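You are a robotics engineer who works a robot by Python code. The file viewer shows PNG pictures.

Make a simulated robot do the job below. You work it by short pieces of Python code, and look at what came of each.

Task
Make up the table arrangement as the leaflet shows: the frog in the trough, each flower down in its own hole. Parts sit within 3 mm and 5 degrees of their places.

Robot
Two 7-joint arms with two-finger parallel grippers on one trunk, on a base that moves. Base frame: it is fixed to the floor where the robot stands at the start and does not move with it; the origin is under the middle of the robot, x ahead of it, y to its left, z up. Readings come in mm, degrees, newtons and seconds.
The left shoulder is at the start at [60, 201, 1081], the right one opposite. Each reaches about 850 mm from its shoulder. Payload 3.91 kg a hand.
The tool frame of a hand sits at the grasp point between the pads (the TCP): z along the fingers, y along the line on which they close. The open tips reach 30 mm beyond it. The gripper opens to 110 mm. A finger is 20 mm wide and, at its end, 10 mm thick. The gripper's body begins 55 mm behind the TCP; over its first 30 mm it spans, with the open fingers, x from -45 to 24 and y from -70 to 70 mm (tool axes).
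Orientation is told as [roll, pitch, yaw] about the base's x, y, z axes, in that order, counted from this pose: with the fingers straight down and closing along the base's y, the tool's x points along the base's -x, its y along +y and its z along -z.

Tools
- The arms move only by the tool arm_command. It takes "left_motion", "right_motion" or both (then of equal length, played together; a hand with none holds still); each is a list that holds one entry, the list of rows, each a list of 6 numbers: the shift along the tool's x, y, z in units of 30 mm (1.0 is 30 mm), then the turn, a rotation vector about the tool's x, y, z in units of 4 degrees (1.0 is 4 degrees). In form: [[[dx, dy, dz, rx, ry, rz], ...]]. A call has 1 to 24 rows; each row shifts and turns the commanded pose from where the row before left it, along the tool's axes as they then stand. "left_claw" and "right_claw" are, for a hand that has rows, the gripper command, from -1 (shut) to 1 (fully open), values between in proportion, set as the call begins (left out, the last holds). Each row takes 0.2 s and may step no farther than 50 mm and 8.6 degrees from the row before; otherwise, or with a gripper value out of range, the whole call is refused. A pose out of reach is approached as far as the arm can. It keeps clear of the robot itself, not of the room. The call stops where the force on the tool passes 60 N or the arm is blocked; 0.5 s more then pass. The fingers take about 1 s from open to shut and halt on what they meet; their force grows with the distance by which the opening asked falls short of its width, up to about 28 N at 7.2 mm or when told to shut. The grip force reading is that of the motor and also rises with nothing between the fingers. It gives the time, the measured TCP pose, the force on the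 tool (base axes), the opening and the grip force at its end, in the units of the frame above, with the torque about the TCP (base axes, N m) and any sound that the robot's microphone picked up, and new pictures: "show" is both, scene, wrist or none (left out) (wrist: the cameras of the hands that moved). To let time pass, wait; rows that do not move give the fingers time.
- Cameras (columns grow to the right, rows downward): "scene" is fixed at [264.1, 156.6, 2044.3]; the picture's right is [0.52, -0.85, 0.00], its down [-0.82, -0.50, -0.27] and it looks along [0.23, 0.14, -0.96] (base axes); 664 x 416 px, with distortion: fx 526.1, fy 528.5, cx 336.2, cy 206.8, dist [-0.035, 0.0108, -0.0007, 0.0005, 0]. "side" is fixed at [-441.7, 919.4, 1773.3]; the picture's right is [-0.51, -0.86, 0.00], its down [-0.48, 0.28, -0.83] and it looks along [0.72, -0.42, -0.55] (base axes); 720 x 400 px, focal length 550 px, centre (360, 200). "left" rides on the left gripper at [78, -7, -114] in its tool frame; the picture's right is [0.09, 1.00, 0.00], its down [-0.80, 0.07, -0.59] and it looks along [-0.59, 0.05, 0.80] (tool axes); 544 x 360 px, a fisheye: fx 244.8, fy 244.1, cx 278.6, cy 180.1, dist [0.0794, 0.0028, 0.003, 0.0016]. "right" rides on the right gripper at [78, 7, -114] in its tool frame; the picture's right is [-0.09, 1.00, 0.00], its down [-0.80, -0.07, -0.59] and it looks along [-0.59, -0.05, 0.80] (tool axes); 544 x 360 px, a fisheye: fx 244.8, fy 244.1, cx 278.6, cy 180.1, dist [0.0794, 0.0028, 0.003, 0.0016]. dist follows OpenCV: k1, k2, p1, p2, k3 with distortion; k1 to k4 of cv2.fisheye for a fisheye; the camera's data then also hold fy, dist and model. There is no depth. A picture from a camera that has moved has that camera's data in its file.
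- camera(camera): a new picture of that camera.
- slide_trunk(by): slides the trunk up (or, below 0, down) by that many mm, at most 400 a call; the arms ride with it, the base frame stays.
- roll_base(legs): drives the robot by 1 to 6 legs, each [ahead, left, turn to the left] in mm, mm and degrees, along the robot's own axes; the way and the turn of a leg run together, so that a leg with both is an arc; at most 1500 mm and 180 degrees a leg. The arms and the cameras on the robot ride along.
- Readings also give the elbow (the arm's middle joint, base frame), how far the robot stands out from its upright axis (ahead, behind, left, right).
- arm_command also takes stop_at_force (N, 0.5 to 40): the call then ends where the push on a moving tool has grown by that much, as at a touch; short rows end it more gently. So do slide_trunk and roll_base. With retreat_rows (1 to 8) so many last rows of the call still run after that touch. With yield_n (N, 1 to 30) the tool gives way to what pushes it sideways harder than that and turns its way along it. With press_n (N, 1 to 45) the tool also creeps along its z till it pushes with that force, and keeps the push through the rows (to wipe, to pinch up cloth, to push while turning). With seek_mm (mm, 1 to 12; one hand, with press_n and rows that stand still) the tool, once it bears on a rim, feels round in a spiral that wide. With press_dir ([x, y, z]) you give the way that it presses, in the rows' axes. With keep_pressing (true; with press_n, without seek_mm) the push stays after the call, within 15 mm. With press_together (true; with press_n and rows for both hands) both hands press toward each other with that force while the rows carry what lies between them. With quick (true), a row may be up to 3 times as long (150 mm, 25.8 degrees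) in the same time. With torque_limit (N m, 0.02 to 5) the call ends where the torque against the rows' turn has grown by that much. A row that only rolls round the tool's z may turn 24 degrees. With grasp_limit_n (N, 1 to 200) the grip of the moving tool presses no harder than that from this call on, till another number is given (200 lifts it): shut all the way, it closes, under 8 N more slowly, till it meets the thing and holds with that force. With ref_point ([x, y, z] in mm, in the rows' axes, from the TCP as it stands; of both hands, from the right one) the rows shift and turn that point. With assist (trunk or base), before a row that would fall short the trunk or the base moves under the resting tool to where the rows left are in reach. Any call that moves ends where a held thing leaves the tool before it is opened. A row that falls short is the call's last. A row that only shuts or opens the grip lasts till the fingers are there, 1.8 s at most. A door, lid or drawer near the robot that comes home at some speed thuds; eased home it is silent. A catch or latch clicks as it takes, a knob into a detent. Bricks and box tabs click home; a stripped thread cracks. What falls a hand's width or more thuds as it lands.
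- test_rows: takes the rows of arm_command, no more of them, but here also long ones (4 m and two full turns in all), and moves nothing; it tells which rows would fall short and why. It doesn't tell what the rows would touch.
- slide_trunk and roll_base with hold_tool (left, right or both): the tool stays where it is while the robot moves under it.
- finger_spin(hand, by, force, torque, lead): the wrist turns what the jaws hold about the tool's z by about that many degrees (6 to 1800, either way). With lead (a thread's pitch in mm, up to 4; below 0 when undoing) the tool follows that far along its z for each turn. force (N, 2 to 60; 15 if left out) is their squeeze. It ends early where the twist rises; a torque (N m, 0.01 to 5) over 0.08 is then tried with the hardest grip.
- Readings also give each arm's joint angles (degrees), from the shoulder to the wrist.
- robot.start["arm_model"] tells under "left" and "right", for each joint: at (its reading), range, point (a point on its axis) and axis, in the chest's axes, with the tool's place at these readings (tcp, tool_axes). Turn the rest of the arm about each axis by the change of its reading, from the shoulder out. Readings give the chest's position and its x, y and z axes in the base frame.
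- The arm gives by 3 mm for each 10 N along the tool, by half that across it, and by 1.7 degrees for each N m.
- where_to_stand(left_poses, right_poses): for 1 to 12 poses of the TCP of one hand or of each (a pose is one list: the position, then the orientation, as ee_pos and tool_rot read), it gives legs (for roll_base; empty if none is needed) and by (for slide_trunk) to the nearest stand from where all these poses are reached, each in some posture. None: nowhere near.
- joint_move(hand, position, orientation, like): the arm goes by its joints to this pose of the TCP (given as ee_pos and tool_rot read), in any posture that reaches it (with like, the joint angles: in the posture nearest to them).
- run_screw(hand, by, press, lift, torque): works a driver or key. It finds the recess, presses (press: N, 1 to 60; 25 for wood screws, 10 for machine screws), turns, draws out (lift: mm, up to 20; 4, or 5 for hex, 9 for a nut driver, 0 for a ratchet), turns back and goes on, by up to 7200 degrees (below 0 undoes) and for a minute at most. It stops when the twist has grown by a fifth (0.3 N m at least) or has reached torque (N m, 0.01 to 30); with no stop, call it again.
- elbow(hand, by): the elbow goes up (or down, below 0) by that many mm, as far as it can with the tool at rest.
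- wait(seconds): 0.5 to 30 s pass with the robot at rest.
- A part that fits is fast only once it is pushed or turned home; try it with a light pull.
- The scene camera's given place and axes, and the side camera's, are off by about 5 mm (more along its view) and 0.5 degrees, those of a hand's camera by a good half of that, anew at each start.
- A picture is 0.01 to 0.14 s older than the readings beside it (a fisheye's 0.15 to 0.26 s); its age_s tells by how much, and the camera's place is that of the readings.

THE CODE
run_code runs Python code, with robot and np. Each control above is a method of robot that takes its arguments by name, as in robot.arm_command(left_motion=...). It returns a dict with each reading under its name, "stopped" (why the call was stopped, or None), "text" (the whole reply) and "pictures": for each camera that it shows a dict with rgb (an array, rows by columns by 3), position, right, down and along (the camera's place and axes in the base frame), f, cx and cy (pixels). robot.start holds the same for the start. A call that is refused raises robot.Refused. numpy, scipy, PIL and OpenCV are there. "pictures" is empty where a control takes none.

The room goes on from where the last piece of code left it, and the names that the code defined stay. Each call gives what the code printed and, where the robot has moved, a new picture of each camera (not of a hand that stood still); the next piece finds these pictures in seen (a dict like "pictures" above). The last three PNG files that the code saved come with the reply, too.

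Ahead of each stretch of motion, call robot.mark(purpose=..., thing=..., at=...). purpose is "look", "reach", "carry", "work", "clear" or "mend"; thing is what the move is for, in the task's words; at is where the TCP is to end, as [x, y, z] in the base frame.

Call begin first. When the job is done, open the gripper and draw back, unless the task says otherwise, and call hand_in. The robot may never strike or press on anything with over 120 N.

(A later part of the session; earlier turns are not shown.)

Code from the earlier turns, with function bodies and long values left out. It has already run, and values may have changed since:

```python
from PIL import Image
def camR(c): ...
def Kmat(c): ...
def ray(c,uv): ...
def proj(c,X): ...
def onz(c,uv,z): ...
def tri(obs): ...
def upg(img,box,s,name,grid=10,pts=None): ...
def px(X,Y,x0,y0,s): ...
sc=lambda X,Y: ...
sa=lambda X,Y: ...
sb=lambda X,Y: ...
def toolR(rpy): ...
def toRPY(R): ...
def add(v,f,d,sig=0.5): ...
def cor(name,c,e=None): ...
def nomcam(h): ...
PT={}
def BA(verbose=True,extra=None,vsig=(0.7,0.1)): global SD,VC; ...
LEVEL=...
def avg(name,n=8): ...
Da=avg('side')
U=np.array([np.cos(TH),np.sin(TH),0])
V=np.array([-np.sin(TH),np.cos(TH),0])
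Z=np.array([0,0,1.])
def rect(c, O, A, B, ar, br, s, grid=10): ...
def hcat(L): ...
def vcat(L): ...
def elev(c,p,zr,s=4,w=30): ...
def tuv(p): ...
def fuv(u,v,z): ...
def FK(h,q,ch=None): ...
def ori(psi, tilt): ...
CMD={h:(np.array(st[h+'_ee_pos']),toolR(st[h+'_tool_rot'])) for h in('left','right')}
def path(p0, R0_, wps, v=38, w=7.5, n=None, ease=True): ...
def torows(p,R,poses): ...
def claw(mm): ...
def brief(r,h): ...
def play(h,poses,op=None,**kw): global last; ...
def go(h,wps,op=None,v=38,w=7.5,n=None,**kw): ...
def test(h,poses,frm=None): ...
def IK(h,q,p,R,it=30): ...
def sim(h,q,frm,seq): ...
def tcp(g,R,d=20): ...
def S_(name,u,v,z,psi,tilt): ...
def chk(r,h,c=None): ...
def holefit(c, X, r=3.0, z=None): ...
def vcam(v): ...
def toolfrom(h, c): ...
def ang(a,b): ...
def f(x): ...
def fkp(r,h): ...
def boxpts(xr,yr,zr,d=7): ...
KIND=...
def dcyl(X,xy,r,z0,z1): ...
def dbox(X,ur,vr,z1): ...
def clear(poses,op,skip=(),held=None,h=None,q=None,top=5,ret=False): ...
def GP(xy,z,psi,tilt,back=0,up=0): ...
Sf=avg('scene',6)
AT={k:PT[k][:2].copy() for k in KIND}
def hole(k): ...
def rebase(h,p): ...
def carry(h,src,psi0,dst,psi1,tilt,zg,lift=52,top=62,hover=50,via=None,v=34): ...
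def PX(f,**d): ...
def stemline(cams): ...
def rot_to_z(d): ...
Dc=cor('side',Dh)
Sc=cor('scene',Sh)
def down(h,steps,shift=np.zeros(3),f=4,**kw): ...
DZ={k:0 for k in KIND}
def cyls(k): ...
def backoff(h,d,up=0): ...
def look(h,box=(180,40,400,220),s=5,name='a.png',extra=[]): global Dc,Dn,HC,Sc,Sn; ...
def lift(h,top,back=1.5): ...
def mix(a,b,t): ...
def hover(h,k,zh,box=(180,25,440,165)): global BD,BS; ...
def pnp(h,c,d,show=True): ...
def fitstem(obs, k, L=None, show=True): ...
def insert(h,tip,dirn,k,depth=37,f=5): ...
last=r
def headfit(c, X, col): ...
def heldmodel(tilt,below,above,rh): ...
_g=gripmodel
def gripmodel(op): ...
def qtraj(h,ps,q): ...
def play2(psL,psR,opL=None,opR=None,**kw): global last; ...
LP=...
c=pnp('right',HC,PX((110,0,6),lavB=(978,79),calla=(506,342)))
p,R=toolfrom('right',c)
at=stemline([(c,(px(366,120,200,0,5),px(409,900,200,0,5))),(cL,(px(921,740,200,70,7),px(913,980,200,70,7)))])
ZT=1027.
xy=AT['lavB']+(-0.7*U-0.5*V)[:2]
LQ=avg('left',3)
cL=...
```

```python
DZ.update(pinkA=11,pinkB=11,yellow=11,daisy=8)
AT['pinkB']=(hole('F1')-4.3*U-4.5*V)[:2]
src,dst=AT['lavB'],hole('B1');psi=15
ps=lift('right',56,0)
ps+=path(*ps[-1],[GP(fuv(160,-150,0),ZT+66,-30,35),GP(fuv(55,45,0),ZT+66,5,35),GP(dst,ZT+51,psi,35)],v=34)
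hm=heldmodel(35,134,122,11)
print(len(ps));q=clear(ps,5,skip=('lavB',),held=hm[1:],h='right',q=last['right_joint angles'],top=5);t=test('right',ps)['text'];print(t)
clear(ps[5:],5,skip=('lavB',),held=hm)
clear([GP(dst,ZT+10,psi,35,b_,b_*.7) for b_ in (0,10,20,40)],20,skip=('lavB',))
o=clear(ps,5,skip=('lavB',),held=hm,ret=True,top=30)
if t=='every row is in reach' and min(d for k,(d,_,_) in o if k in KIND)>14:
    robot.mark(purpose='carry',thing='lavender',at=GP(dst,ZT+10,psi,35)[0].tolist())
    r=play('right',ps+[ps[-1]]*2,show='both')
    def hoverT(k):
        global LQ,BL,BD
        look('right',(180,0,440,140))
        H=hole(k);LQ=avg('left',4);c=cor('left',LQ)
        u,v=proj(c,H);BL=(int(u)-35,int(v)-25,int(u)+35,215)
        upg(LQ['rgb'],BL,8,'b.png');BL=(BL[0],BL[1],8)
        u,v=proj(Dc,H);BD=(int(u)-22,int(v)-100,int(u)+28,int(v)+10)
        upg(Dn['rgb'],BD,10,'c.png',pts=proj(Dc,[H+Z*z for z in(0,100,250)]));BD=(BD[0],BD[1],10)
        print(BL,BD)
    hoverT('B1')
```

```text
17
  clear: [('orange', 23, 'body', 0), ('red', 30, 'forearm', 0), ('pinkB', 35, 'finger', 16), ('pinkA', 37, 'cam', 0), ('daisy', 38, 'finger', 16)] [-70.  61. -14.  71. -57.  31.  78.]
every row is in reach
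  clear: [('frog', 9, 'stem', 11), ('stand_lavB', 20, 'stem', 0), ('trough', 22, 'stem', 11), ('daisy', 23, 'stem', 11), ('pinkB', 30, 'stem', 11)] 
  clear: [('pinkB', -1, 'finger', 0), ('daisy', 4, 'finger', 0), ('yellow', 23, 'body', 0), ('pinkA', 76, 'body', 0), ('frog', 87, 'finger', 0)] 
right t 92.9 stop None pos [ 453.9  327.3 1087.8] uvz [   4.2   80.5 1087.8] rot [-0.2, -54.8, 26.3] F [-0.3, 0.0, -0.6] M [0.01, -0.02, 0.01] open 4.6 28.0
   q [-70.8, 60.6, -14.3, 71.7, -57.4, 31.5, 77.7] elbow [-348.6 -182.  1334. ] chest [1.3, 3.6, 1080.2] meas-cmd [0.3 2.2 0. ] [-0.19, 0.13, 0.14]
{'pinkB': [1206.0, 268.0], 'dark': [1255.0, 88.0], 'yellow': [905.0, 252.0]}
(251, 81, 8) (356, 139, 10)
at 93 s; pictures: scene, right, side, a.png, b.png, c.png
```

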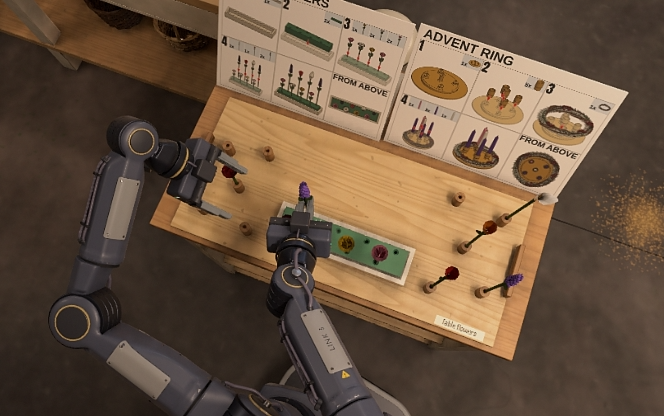

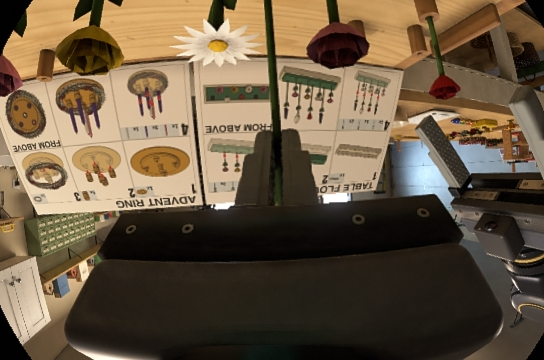

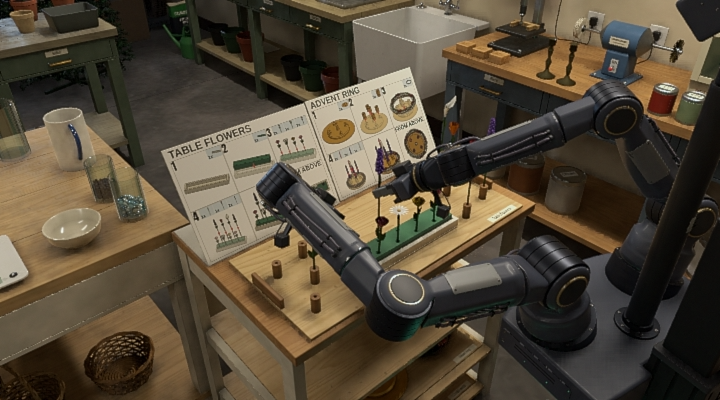

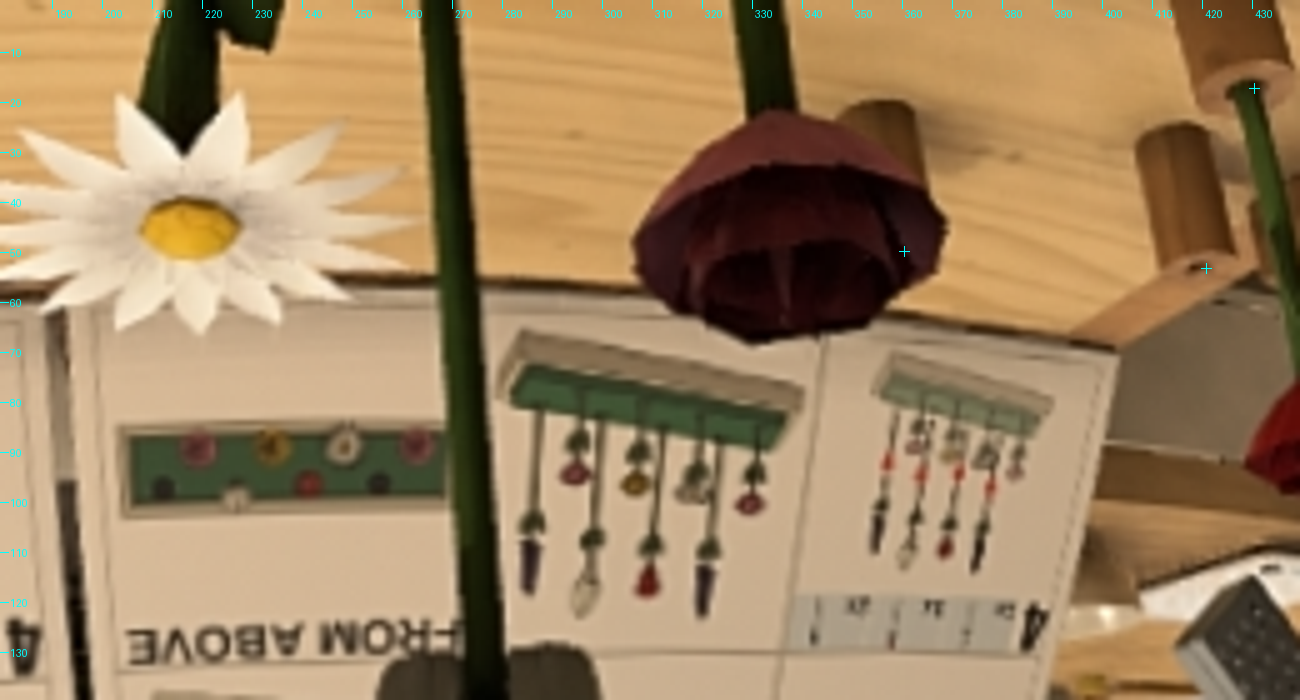

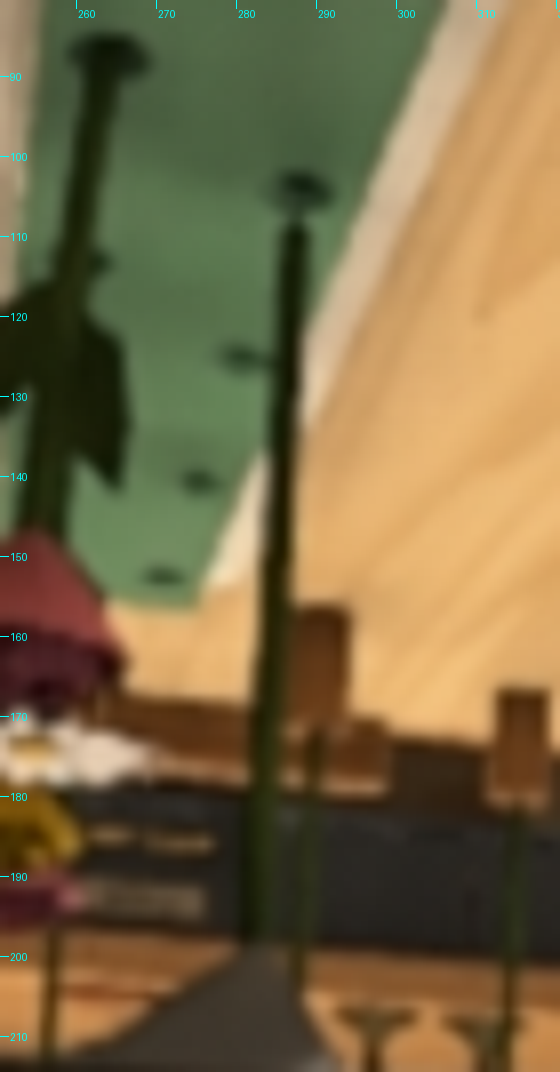

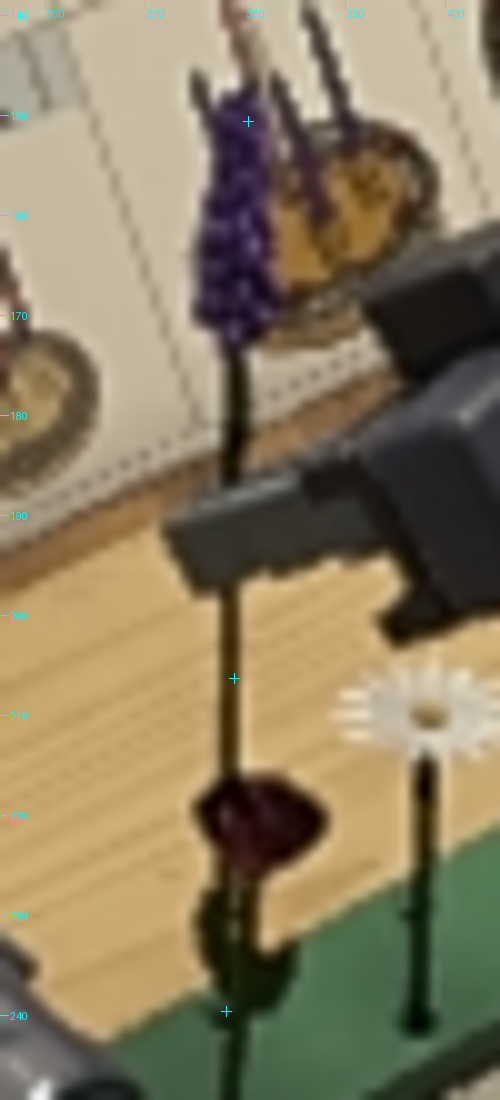

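```python
LM=PX((200,70,7),hF1=(454,128),hB2=(572,392),hB3=(533,497),hB4=(498,582),orange=(635,715),calla=(811,777),lavB=(921,711))
d=dict(LM);d.update(PX(BL,hB1=(299,192),hB2=(241,358),hB3=(198,482),hB4=(162,577),hF1=(109,57),calla=(519,798),orange=(317,726)))
cL=pnp('left',LQ,d)
upg(HC['rgb'],(0,20,120,110),8,'a.png',pts=proj(cor('right',HC),[PT[k] for k in LEVEL[3]]))
nr=cor('right',nomcam('right'))
for uv in [(242.5,153),(309,150),(254,152),(301,149.5)]:
    dd_=ray(nr,uv);print(nr['position']+dd_*(10-nr['position'][0])/dd_[0])
u,v=proj(Sc,hole('B1')+Z*220);BS=(int(u)-25,int(v)-25,12)
upg(Sn['rgb'],(BS[0],BS[1],BS[0]+50,BS[1]+50),12,'b.png',pts=proj(Sc,[hole('B1')+Z*z for z in(150,200,260)]));print(BS)
```

```text
pnp [-1.88, 1.81, 0.39, -0.18, 0.08, -0.12] res {'hF1': [0.2, -0.2], 'hB2': [-0.2, 0.2], 'hB3': [-0.2, 0.0], 'hB4': [0.3, -0.1], 'orange': [0.0, 0.3], 'calla': [0.0, -0.2], 'lavB': [0.1, -0.1], 'hB1': [-0.2, 0.2]}
[ 10.  -18.6   2. ]
[10.  17.6 -0.1]
[ 10.  -12.2   2.1]
[10.  13.4  1.1]
(279, 166, 12)
at 93 s; pictures: a.png, b.png
```

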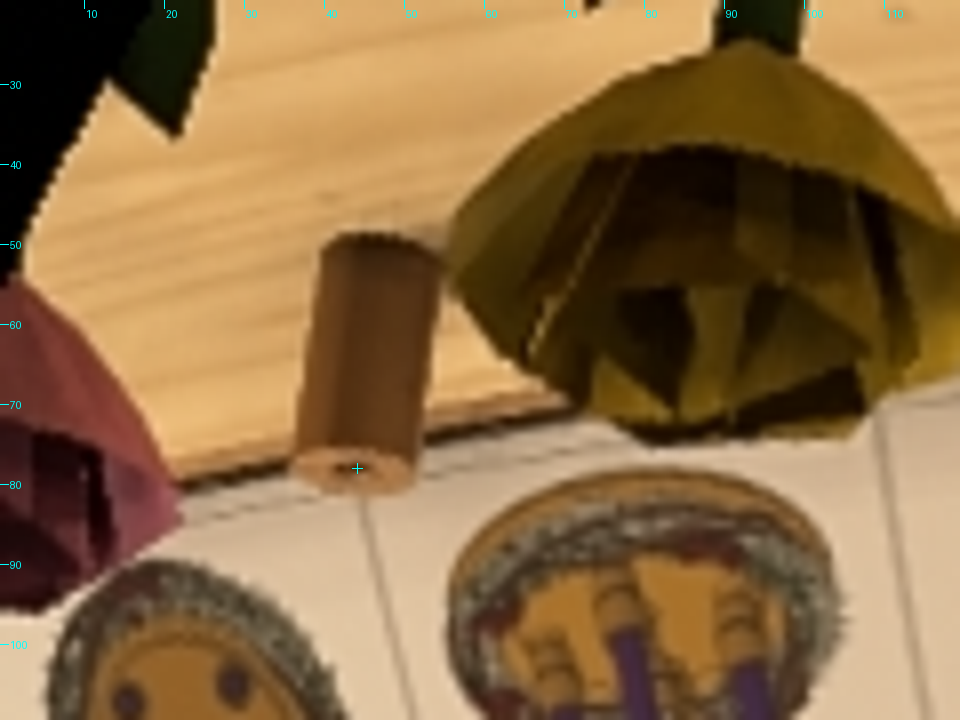

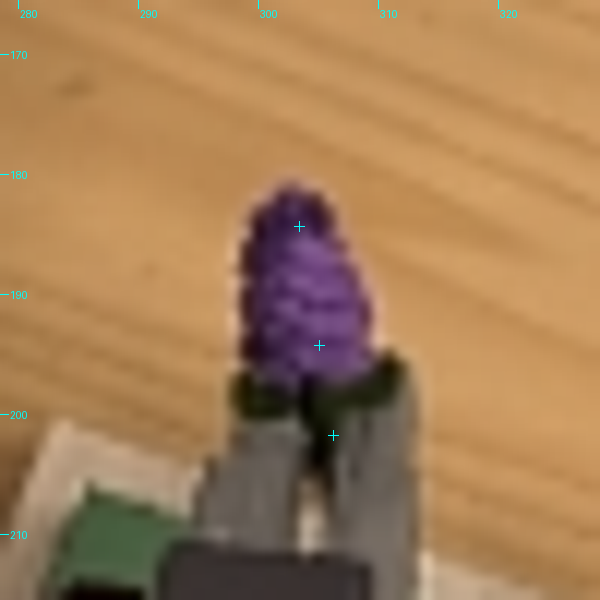

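```python
d=PX((180,0,5),dark=(1244,85),pinkB=(1198,264));d.update(PX((0,20,8),lavB=(354,470)))
c=pnp('right',HC,d)
p,R=toolfrom('right',c);print('tool',p,np.round(toRPY(R),2).tolist(),'cmd',CMD['right'][0],toRPY(CMD['right'][1]))
ob=[(cL,px(296,220,*BL),'tip',.7),(cL,px(294,260,*BL),'line',.25),(cL,px(280,520,*BL),'line',.25),(cL,px(259,920,*BL),'line',.3),
    (Dc,px(229,620,*BD),'line',.25),(Dc,px(229,750,*BD),'line',.25),(Dc,px(235,370,*BD),'line',.25),(Dc,px(240,110,*BD),'line',.4),
    (c,px(442,20,180,0,5),'line',.7),(c,px(481,620,180,0,5),'line',.7),(Sc,px(292,215,*BS),'line',.5),(Sc,px(317,450,*BS),'line',.4)]
tip,dd=fitstem(ob,'B1');print('tip in tool',(tip-p)@R,dd@R*100)
```

```text
pnp [1.15, 0.67, -1.1, -0.08, 0.06, 0.13] res {'dark': [0.0, -0.1], 'pinkB': [-0.0, 0.1], 'lavB': [0.0, -0.0]}
tool [ 452.4  326.8 1089.3] [-0.21, -55.05, 26.27] cmd [ 453.6  325.1 1087.8] [  0. -55.  26.]
tip-hole uvz [-0.4  2.2  6.6] lean uv deg [ 0.3 -0.1] sd [0.3 0.5 1.1 0.3 0.4] res [-0.  -0.  -0.2 -0.  -0.4 -0.1  1.   0.1 -0.1  0.1  0.2  0.6 -1.7]
tip in tool [113.3   0.5  96.8] [-82.2  -0.5 -57. ]
at 93 s; pictures: none, as the robot has not moved
```

```python
rebase('right',p)
r=insert('right',tip,dd,'B1',depth=36,f=4.5)
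```

```text
right t 96.1 stop stopped in row 14 (right hand): the force on the tool changed by as much as was asked; the commanded pose now lies on the row's line, as far along as the tool got pos [ 453.8  325.6 1049.8] uvz [   3.8   78.8 1049.8] rot [-0.6, -55.1, 26.6] F [-0.5, -0.3, 0.5] M [0.11, -0.01, 0.0] open 4.6 27.8
   q [-73.0, 64.2, -18.8, 74.3, -60.2, 26.6, 84.9] elbow [-354.4 -164.6 1320.6] chest [1.3, 3.6, 1080.1] meas-cmd [ 1.3  0.8 -1.3] [-0.24, 0.03, 0.11]
tip depth about 31.5
at 96 s; pictures: scene, right, side
```

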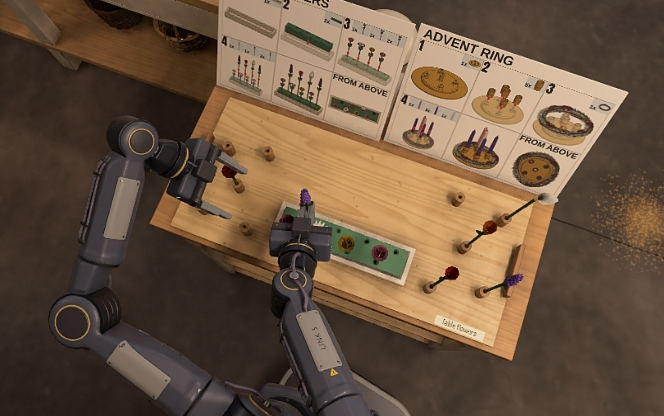

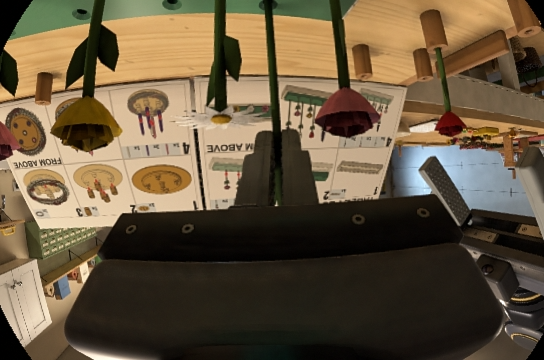

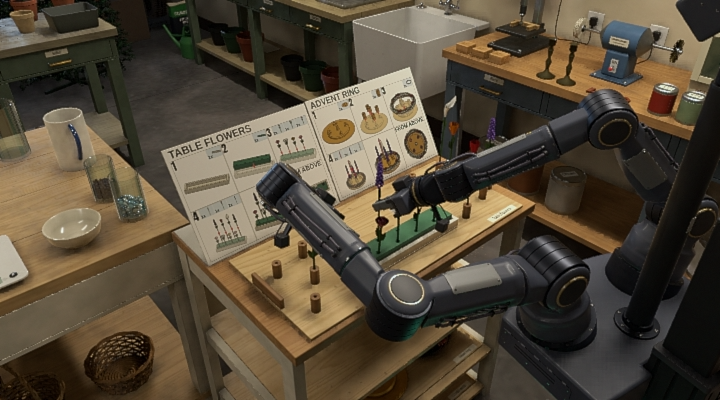

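```python
def gripmodel(op):
    L=[]
    for s in(1,-1):
        a=np.r_[boxpts((-10,10),(op/2,op/2+11),(2,30),4),boxpts((-10.5,10.5),(op/2,op/2+17),(-55,2),5)];a[:,1]*=s
        L.append(('finger',a,0))
    return L+[x for x in _g(op) if x[0] in('cam','flange','wrist')]+[('body',boxpts((-24,24),(-60,60),(-115,-55)),0),('bump',boxpts((-45,-24),(-19,19),(-115,-55)),0)]
def _c(k):
    return {'short':[(3,930,1000),(16.5,1000,1021),(11,1000,1027)],'daisy':[(3,930,1010),(22.5,1008,1021)],'tulip':[(3,930,1090),(13,1085,1132)],'lav':[(3,930,1080),(11,1078,1152)],'calla':[(3,930,1090),(12,1088,1115),(31,1115,1158)]}[KIND[k]]
AT['lavB']=hole('B1')[:2];DZ['lavB']=10;DZ['daisy']=10
def axial(h,d): p0,R_=CMD[h];return (p0-d*R_[:,2],R_)
b=axial('right',48)
for psi in(-18,-8,5):
    pre=GP(AT['red'],ZT,psi,35,38,28)
    ps=path(*CMD['right'],[b,(fuv(-72,0,1095),ori(8+psi*.2,35)),(fuv(-88,-150,1085),ori(psi*.8,35)),pre]);print(psi,len(ps))
    ps2=ps+path(*pre,[GP(AT['red'],ZT,psi,35)],v=15)
    clear(ps2,22,h='right',q=last['right_joint angles'],top=6);clear(ps[3:],28);print(test('right',ps2)['text'])
```

```text
-18 11
  clear: [('lavB', 5, 'finger', 0), ('pinkB', 8, 'finger', 0), ('red', 8, 'finger', 16), ('daisy', 10, 'finger', 0), ('yellow', 37, 'finger', 3), ('pinkA', 44, 'finger', 6)] [-82.  50. -43. 112. -74.  26. 121.]
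  clear: [('red', 23, 'finger', 7), ('yellow', 37, 'finger', 0), ('daisy', 41, 'finger', 0), ('pinkA', 44, 'finger', 3), ('lavB', 62, 'finger', 0)] 
every row is in reach
-8 11
  clear: [('lavB', 5, 'finger', 0), ('pinkB', 8, 'finger', 0), ('red', 8, 'finger', 16), ('daisy', 10, 'finger', 0), ('yellow', 37, 'finger', 3), ('pinkA', 45, 'finger', 5)] [-82.  48. -47. 117. -99.  17. 137.]
  clear: [('red', 23, 'finger', 7), ('yellow', 37, 'finger', 0), ('daisy', 42, 'finger', 0), ('pinkA', 45, 'finger', 2), ('lavB', 65, 'finger', 0)] 
every row is in reach
5 12
  clear: [('lavB', 5, 'finger', 0), ('pinkB', 8, 'finger', 0), ('red', 8, 'finger', 17), ('daisy', 10, 'finger', 0), ('yellow', 36, 'finger', 3), ('pinkA', 44, 'finger', 5)] [ -67.   38.  -33.  122. -133.   20.  150.]
  clear: [('red', 21, 'finger', 7), ('yellow', 35, 'finger', 0), ('daisy', 40, 'finger', 0), ('pinkA', 43, 'finger', 2), ('lavB', 58, 'finger', 0)] 
every row is in reach
at 96 s; pictures: scene, side
```

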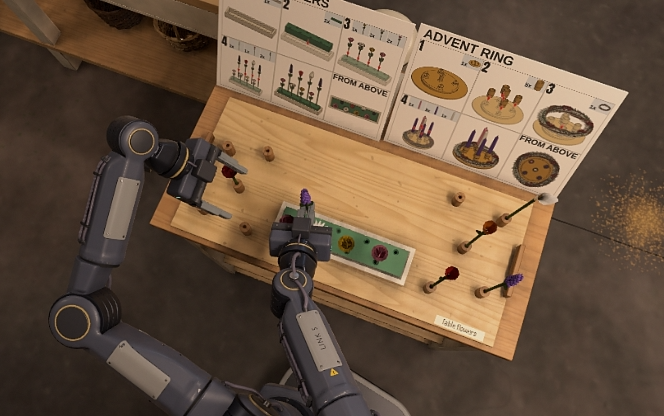

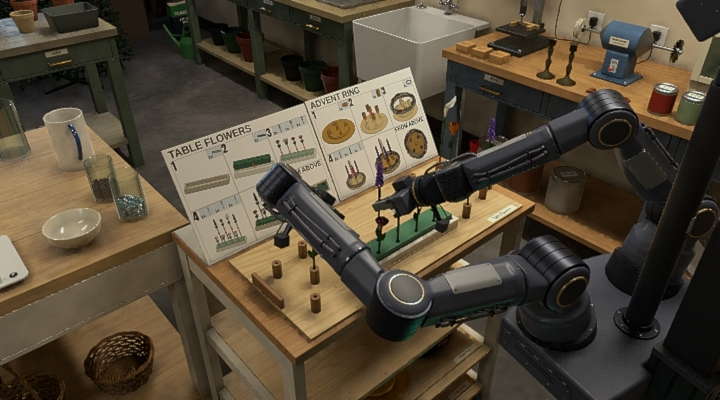

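```python
psi=-18
pre=GP(AT['red'],ZT,psi,35,38,28)
ax=[axial('right',d) for d in(6,18,34,52)]
ps=ax+path(*ax[-1],[(fuv(-72,0,1095),ori(4,35)),(fuv(-90,-145,1085),ori(-14,35)),pre])
clear(ps,24,top=6)
robot.mark(purpose='clear',thing='lavender',at=ax[-1][0].tolist())
play('right',[CMD['right']],op=24)
robot.mark(purpose='reach',thing='red tulip',at=GP(AT['red'],ZT,psi,35)[0].tolist())
r=play('right',ps+[ps[-1]]*2,show='both')
look('right',(130,0,390,215))
LQ=avg('left',3);cL=pnp('left',LQ,LM)
hcat([elev(Dc,hole('B1'),(915,1170),4,30),elev(cL,hole('B1'),(915,1170),4,30),elev(cor('right',HC),PT['red'],(915,1170),4,30),elev(Dc,PT['red'],(915,1170),4,30),elev(Sc,PT['red'],(915,1170),4,30)]).save('b.png')
```

```text
clear: [('pinkB', 7, 'finger', 0), ('lavB', 9, 'finger', 1), ('daisy', 9, 'finger', 0), ('red', 22, 'finger', 13), ('yellow', 36, 'body', 0), ('pinkA', 44, 'finger', 9)] 
right t 96.9 stop None pos [ 452.7  326.9 1050.7] uvz [   2.9   80.3 1050.7] rot [-0.6, -55.0, 26.6] F [0.2, 0.6, 0.2] M [-0.05, 0.02, -0.03] open 23.2 0.1
   q [-73.0, 64.1, -18.8, 74.3, -60.2, 26.7, 84.9] elbow [-354.4 -164.6 1320.6] chest [1.3, 3.6, 1080.2] meas-cmd [ 0.2  2.1 -0.4] [-0.28, 0.12, 0.11]
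right t 100.4 stop None pos [ 428.7   42.6 1065.3] uvz [ -74.9 -194.2 1065.3] rot [-0.3, -54.8, -6.8] F [0.4, 0.5, -0.7] M [0.01, -0.01, 0.0] open 23.2 0.0
   q [-87.4, 42.6, -41.9, 115.8, -68.7, 33.2, 114.8] elbow [-447.2 -237.7 1391.3] chest [1.1, 3.1, 1080.2] meas-cmd [ 0.2 -0.7  0.5] [-0.15, 0.22, -0.05]
{'red': [706.0, 79.0], 'lavA': [311.0, 305.0], 'lavB': [952.0, 441.0], 'calla': [632.0, 489.0], 'orange': [705.0, 355.0], 'hB4': [1262.0, 112.0]}
pnp [-2.02, 2.14, -0.41, -0.13, 0.07, -0.17] res {'hF1': [0.3, -0.2], 'hB2': [-0.6, 0.1], 'hB3': [-0.5, 0.4], 'hB4': [0.6, -0.1], 'orange': [0.0, 0.0], 'calla': [0.1, -0.3], 'lavB': [0.1, 0.0]}
at 100 s; pictures: scene, right, side, a.png, b.png
```

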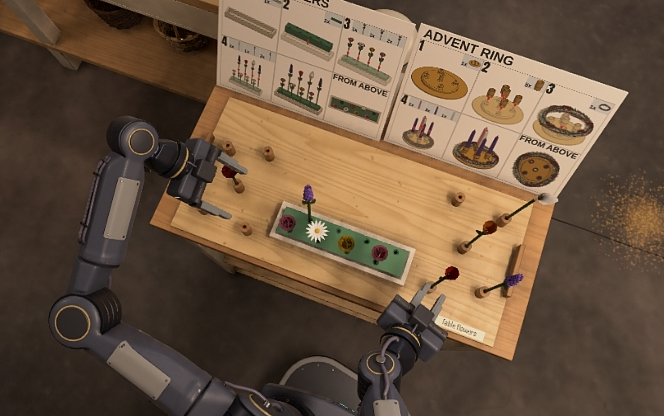

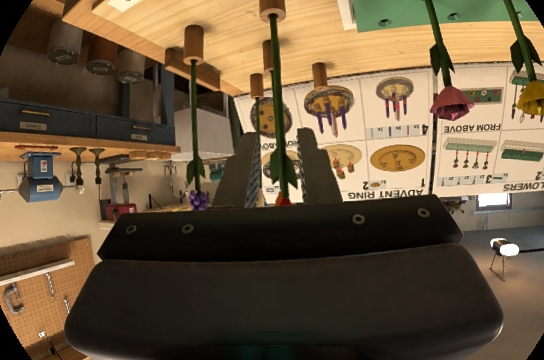

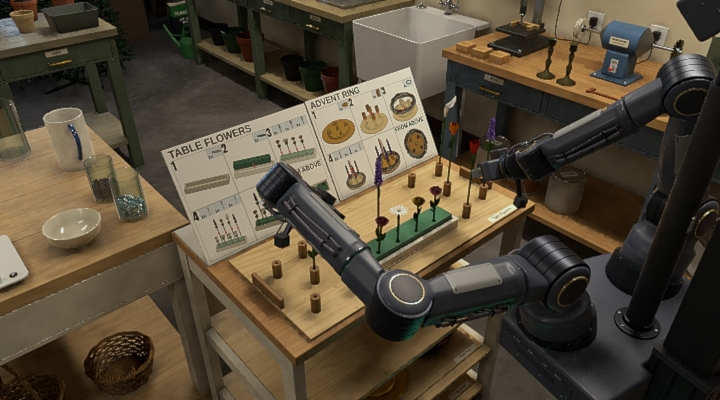

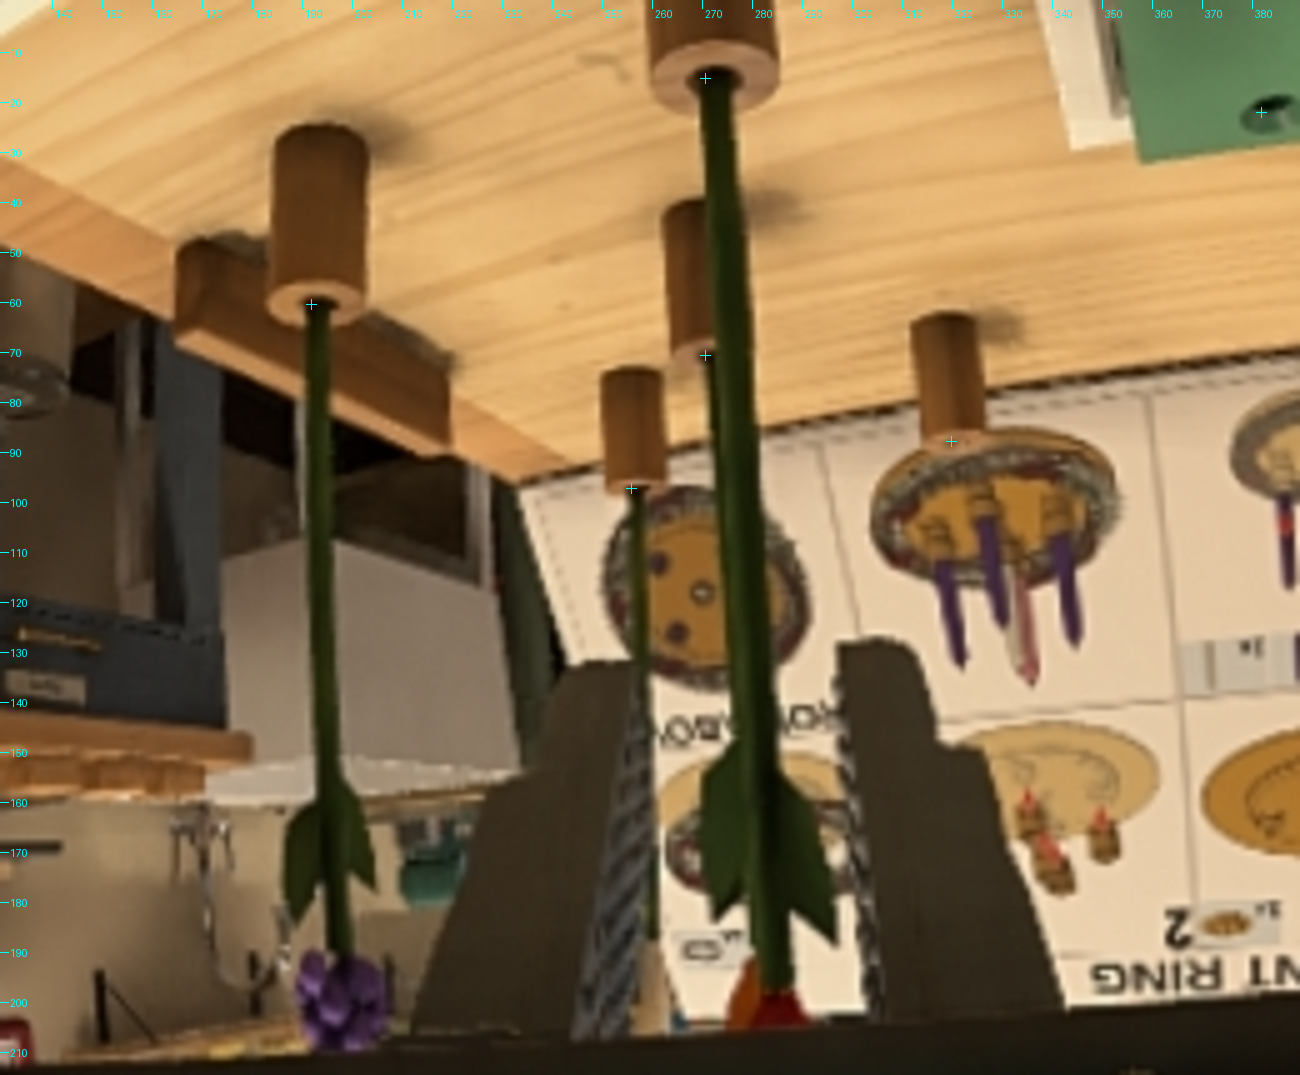

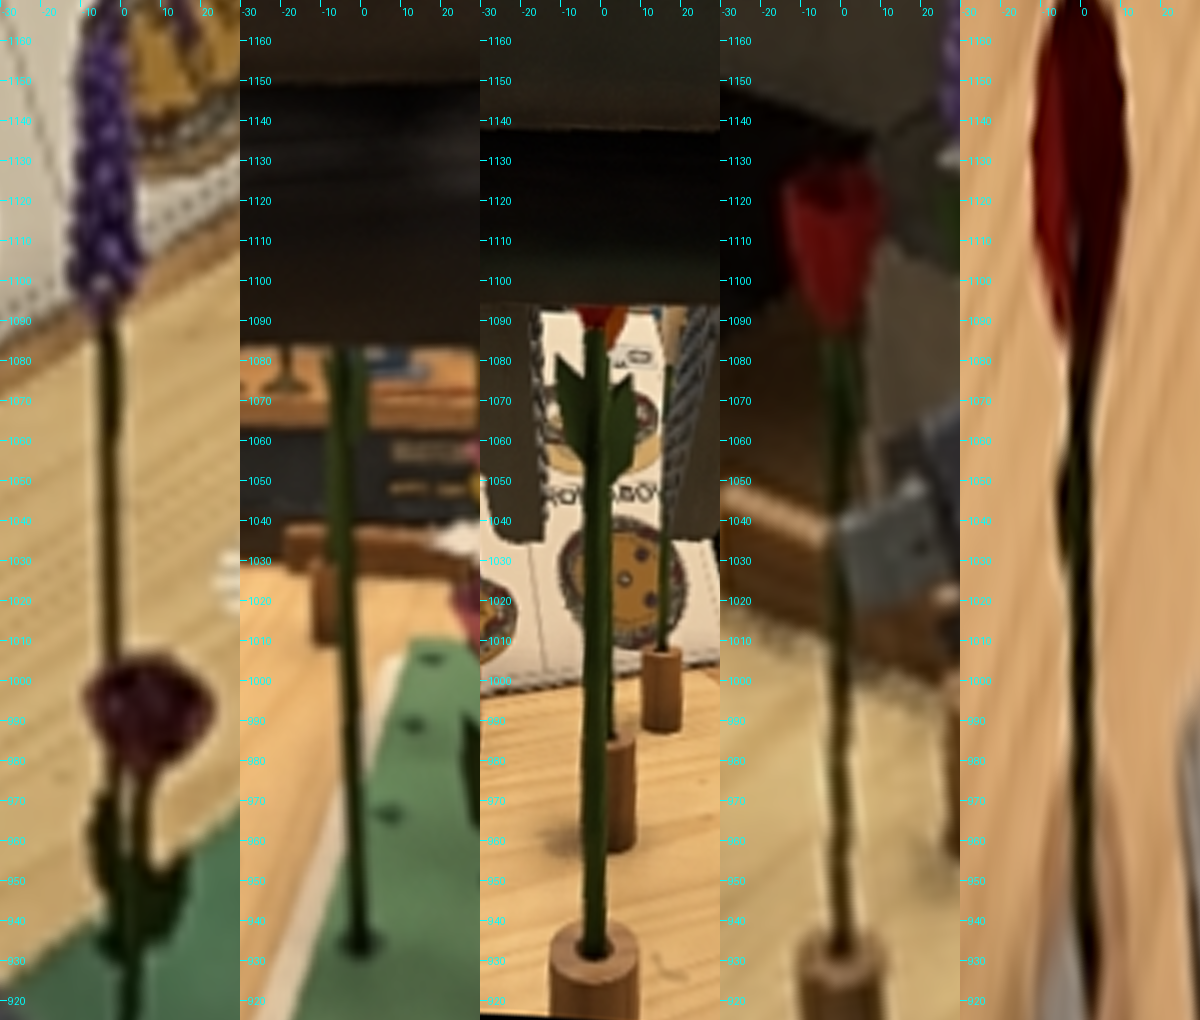

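```python
c=pnp('right',HC,PX((130,0,5),red=(715,78),lavA=(317,303),lavB=(954,440),calla=(636,487),hB4=(1272,114),tBR=(1071,150)))
p,R=toolfrom('right',c);print('tool',p,np.round(toRPY(R),2).tolist(),'cmd',CMD['right'][0],'stand in tool',(PT['red']-p)@R)
at=stemline([(c,(px(717,130,130,0,5),px(776,960,130,0,5))),(Dc,(proj(Dc,PT['red']),proj(Dc,PT['red']+Z*185-2.2*np.array(Dc['right']))))])
off=at(1028)-PT['red'];print(tuv(at(1028))-tuv(PT['red']))
rebase('right',p)
xy=AT['red']+0.5*np.clip(off[:2],-2,2)
go('right',[GP(xy,ZT,psi,35,16,9),GP(xy,ZT,psi,35)],v=16)
r=play('right',[CMD['right']],op=0,show='both')
src,dst=AT['red'],hole('B2')
hm=heldmodel(35,136,105,13)
ps=lift('right',58,0)
ps+=path(*ps[-1],[GP(fuv(8,-178,0),ZT+72,-12,35),GP(fuv(42,-115,0),ZT+72,-3,35),GP(fuv(40,-15,0),ZT+66,10,35),GP(dst,ZT+52,14,35)],v=32)
print(len(ps));q=clear(ps,5,skip=('red',),held=hm[1:],h='right',q=last['right_joint angles'],top=5);t=test('right',ps)['text'];print(t)
clear(ps[5:],5,skip=('red',),held=hm)
clear([GP(dst,ZT+11,14,35,b_,b_*.7) for b_ in (0,10,20,40)],24,skip=('red',))
```

```text
pnp [-1.74, -0.74, 0.03, -0.14, 0.11, -0.11] res {'red': [0.1, 0.1], 'lavA': [-0.1, -0.0], 'lavB': [0.3, 0.2], 'calla': [-0.2, 0.0], 'hB4': [-0.3, 0.1], 'tBR': [0.2, -0.5]}
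tool [ 428.8   41.8 1065.4] [-0.45, -55.12, -6.51] cmd [ 428.5   43.3 1064.8] stand in tool [ 79.7   1.9 118.2]
[ 1.9 -0.7 95.6]
right t 102.0 stop None pos [ 467.4   38.5 1036.5] uvz [ -37.7 -205.6 1036.5] rot [-0.3, -54.8, -6.8] F [0.8, -1.2, 0.2] M [0.0, -0.03, 0.03] open 23.2 0.0
   q [-82.2, 50.0, -44.1, 112.9, -74.0, 25.7, 120.5] elbow [-415.5 -204.3 1373.1] chest [1.2, 3.1, 1080.2] meas-cmd [ 0.2  0.  -0.3] [-0.15, 0.22, -0.05]
right t 102.7 stop None pos [ 468.3   38.7 1037.4] uvz [ -36.7 -205.6 1037.4] rot [-0.4, -54.8, -6.7] F [-0.6, 0.0, 0.0] M [0.04, -0.02, -0.02] open 4.5 27.6
   q [-82.0, 49.9, -44.0, 112.8, -73.8, 25.8, 120.1] elbow [-414.9 -209.  1373.9] chest [1.2, 3.2, 1080.2] meas-cmd [1.1 0.2 0.6] [-0.2, 0.23, -0.03]
15
  clear: [('daisy', 37, 'finger', 14), ('lavB', 39, 'finger', 14), ('yellow', 42, 'finger', 14), ('pinkA', 61, 'body', 0), ('orange', 74, 'finger', 6)] [-72.  54. -21.  84. -61.  24.  82.]
every row is in reach
  clear: [('frog', 8, 'stem', 9), ('trough', 20, 'stem', 9), ('stand_red', 22, 'stem', 0), ('daisy', 24, 'stem', 9), ('yellow', 29, 'stem', 9)] 
  clear: [('daisy', 3, 'finger', 1), ('yellow', 7, 'finger', 0), ('pinkA', 30, 'body', 0), ('lavB', 38, 'finger', 0), ('pinkB', 56, 'finger', 0)]
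at 103 s; pictures: scene, right, side
```

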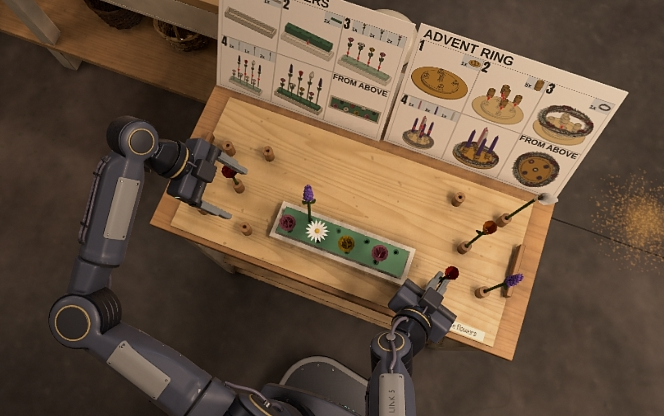

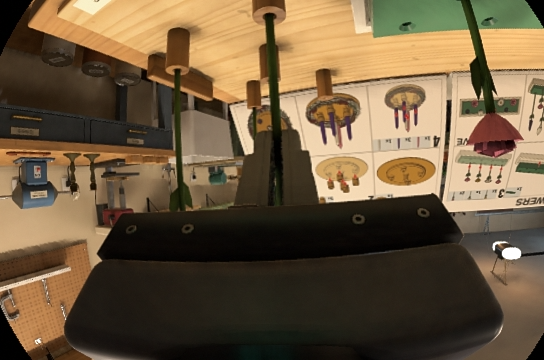

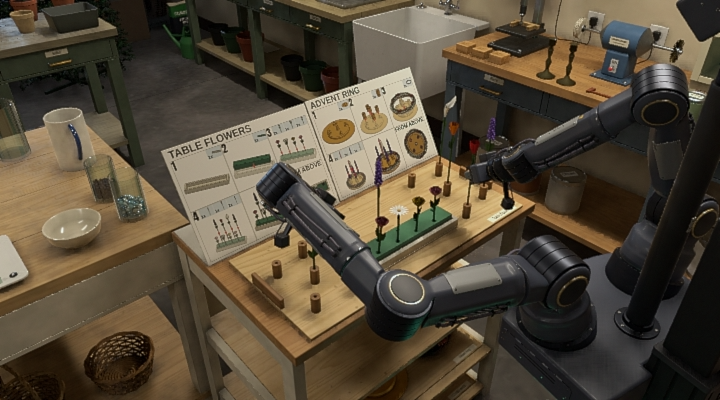

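```python
AT['yellow']=(hole('F3')-2.5*U+3.5*V)[:2];AT['daisy']=(hole('F2')+1.3*U)[:2];AT['pinkA']=(hole('F4')+2.5*U+1.5*V)[:2]
for a in(5,14,20,28): print(a);clear([GP(dst,ZT+11,a,35,b_,b_*.75) for b_ in (0,5,10,15,20,30,40)],18,skip=('red',),top=3)
psi=18
ps=lift('right',58,0)
ps+=path(*ps[-1],[GP(fuv(8,-178,0),ZT+72,-12,35),GP(fuv(42,-115,0),ZT+72,-2,35),GP(fuv(40,-15,0),ZT+66,13,35),GP(dst,ZT+52,psi,35)],v=32)
robot.mark(purpose='carry',thing='red tulip',at=GP(dst,ZT+11,psi,35)[0].tolist())
r=play('right',ps+[ps[-1]]*2,show='both')
hoverT('B2')
```

```text
5
  clear: [('daisy', 4, 'finger', 0), ('yellow', 6, 'finger', 0), ('lavB', 38, 'finger', 0)] 
14
  clear: [('daisy', 4, 'finger', 0), ('yellow', 8, 'finger', 1), ('pinkA', 30, 'body', 0)] 
20
  clear: [('daisy', 3, 'finger', 1), ('yellow', 9, 'finger', 0), ('pinkA', 24, 'body', 0)] 
28
  clear: [('daisy', 4, 'finger', 0), ('yellow', 10, 'finger', 0), ('pinkA', 22, 'body', 0)] 
right t 106.5 stop None pos [ 468.3  261.5 1087.8] uvz [   5.8   13.1 1087.8] rot [0.0, -54.8, 29.0] F [0.7, -0.1, 0.7] M [-0.01, 0.01, 0.03] open 4.5 28.2
   q [-70.8, 52.5, -21.4, 85.9, -61.3, 19.4, 79.5] elbow [-363.2 -215.3 1363.4] chest [1.3, 3.4, 1080.2] meas-cmd [ 1.9  1.7 -1. ] [-0.1, 0.17, -0.0]
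{'yellow': [1061.0, 293.0]}
(244, 102, 8) (375, 129, 10)
at 107 s; pictures: scene, right, side, a.png, b.png, c.png
```

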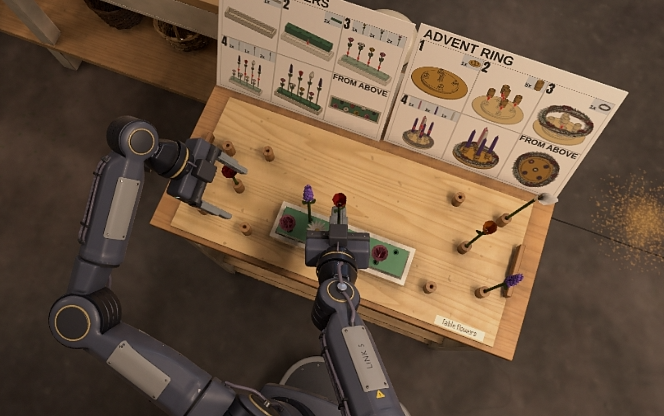

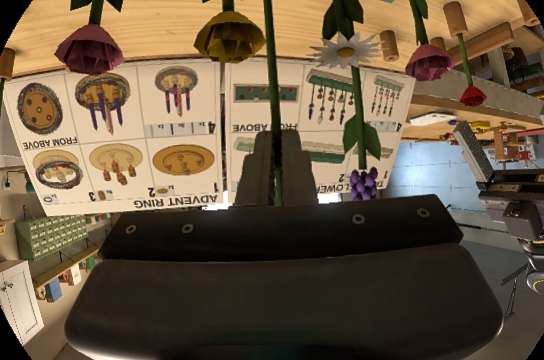

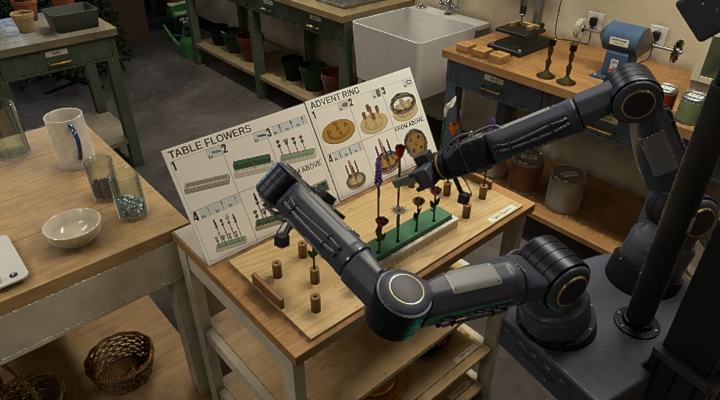

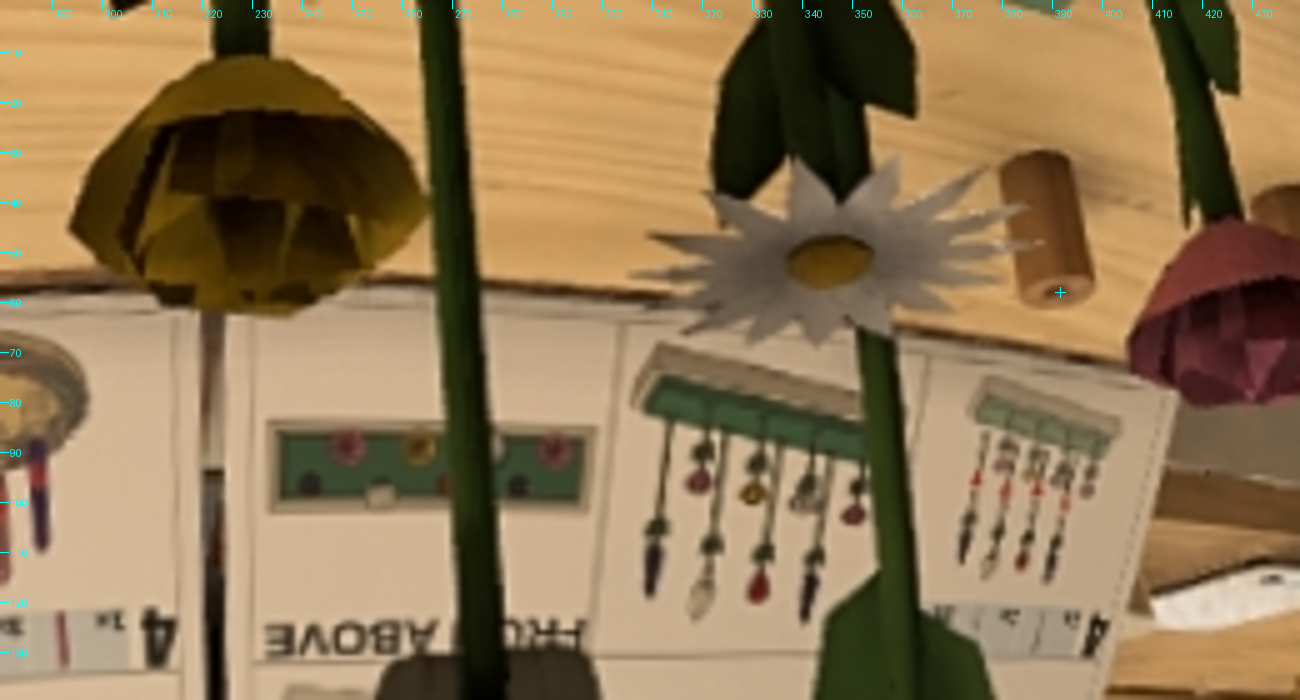

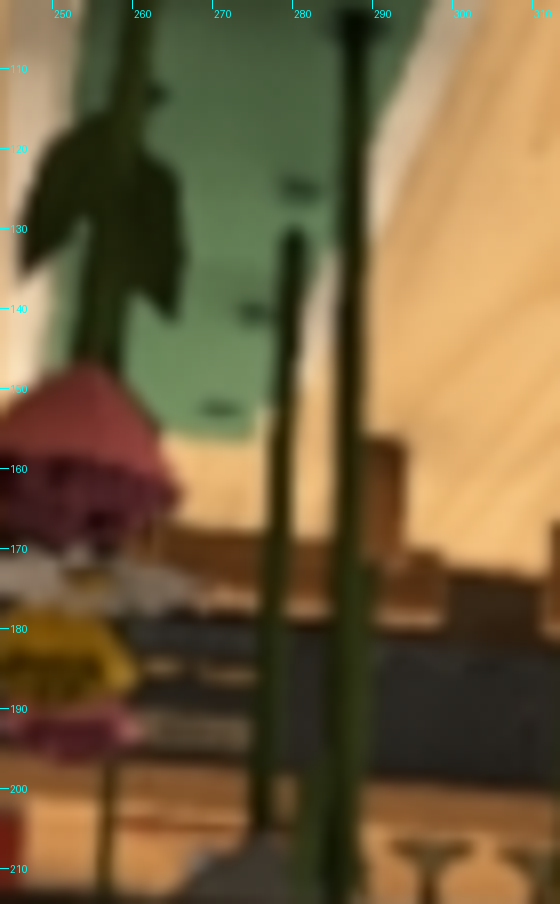

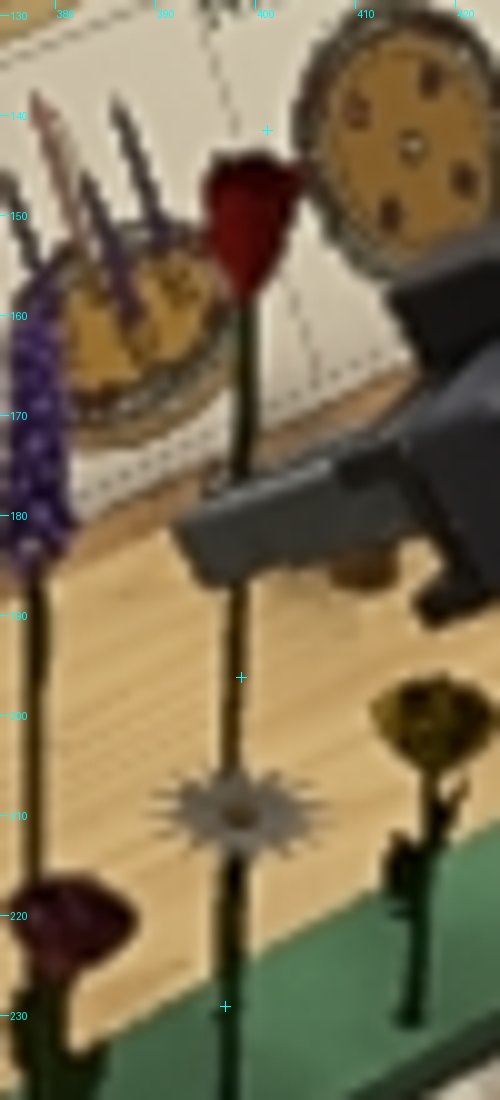

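```python
c=cor('right',HC)
hcat([Image.open(f) for f in [(upg(HC['rgb'],(0,30,50,110),8,'t1.png',pts=proj(c,[PT[k] for k in LEVEL[3]])),'t1.png')[1],(upg(HC['rgb'],(420,0,500,80),8,'t2.png',pts=proj(c,[PT[k] for k in LEVEL[3]])),'t2.png')[1]]]).save('a.png')
u,v=proj(Sc,hole('B2')+Z*220);BS=(int(u)-25,int(v)-25,12)
upg(Sn['rgb'],(BS[0],BS[1],BS[0]+50,BS[1]+50),12,'b.png',pts=proj(Sc,[hole('B2')+Z*z for z in(150,200,242)]));print(BS)
```

```text
(314, 178, 12)
at 107 s; pictures: t2.png, a.png, b.png
```

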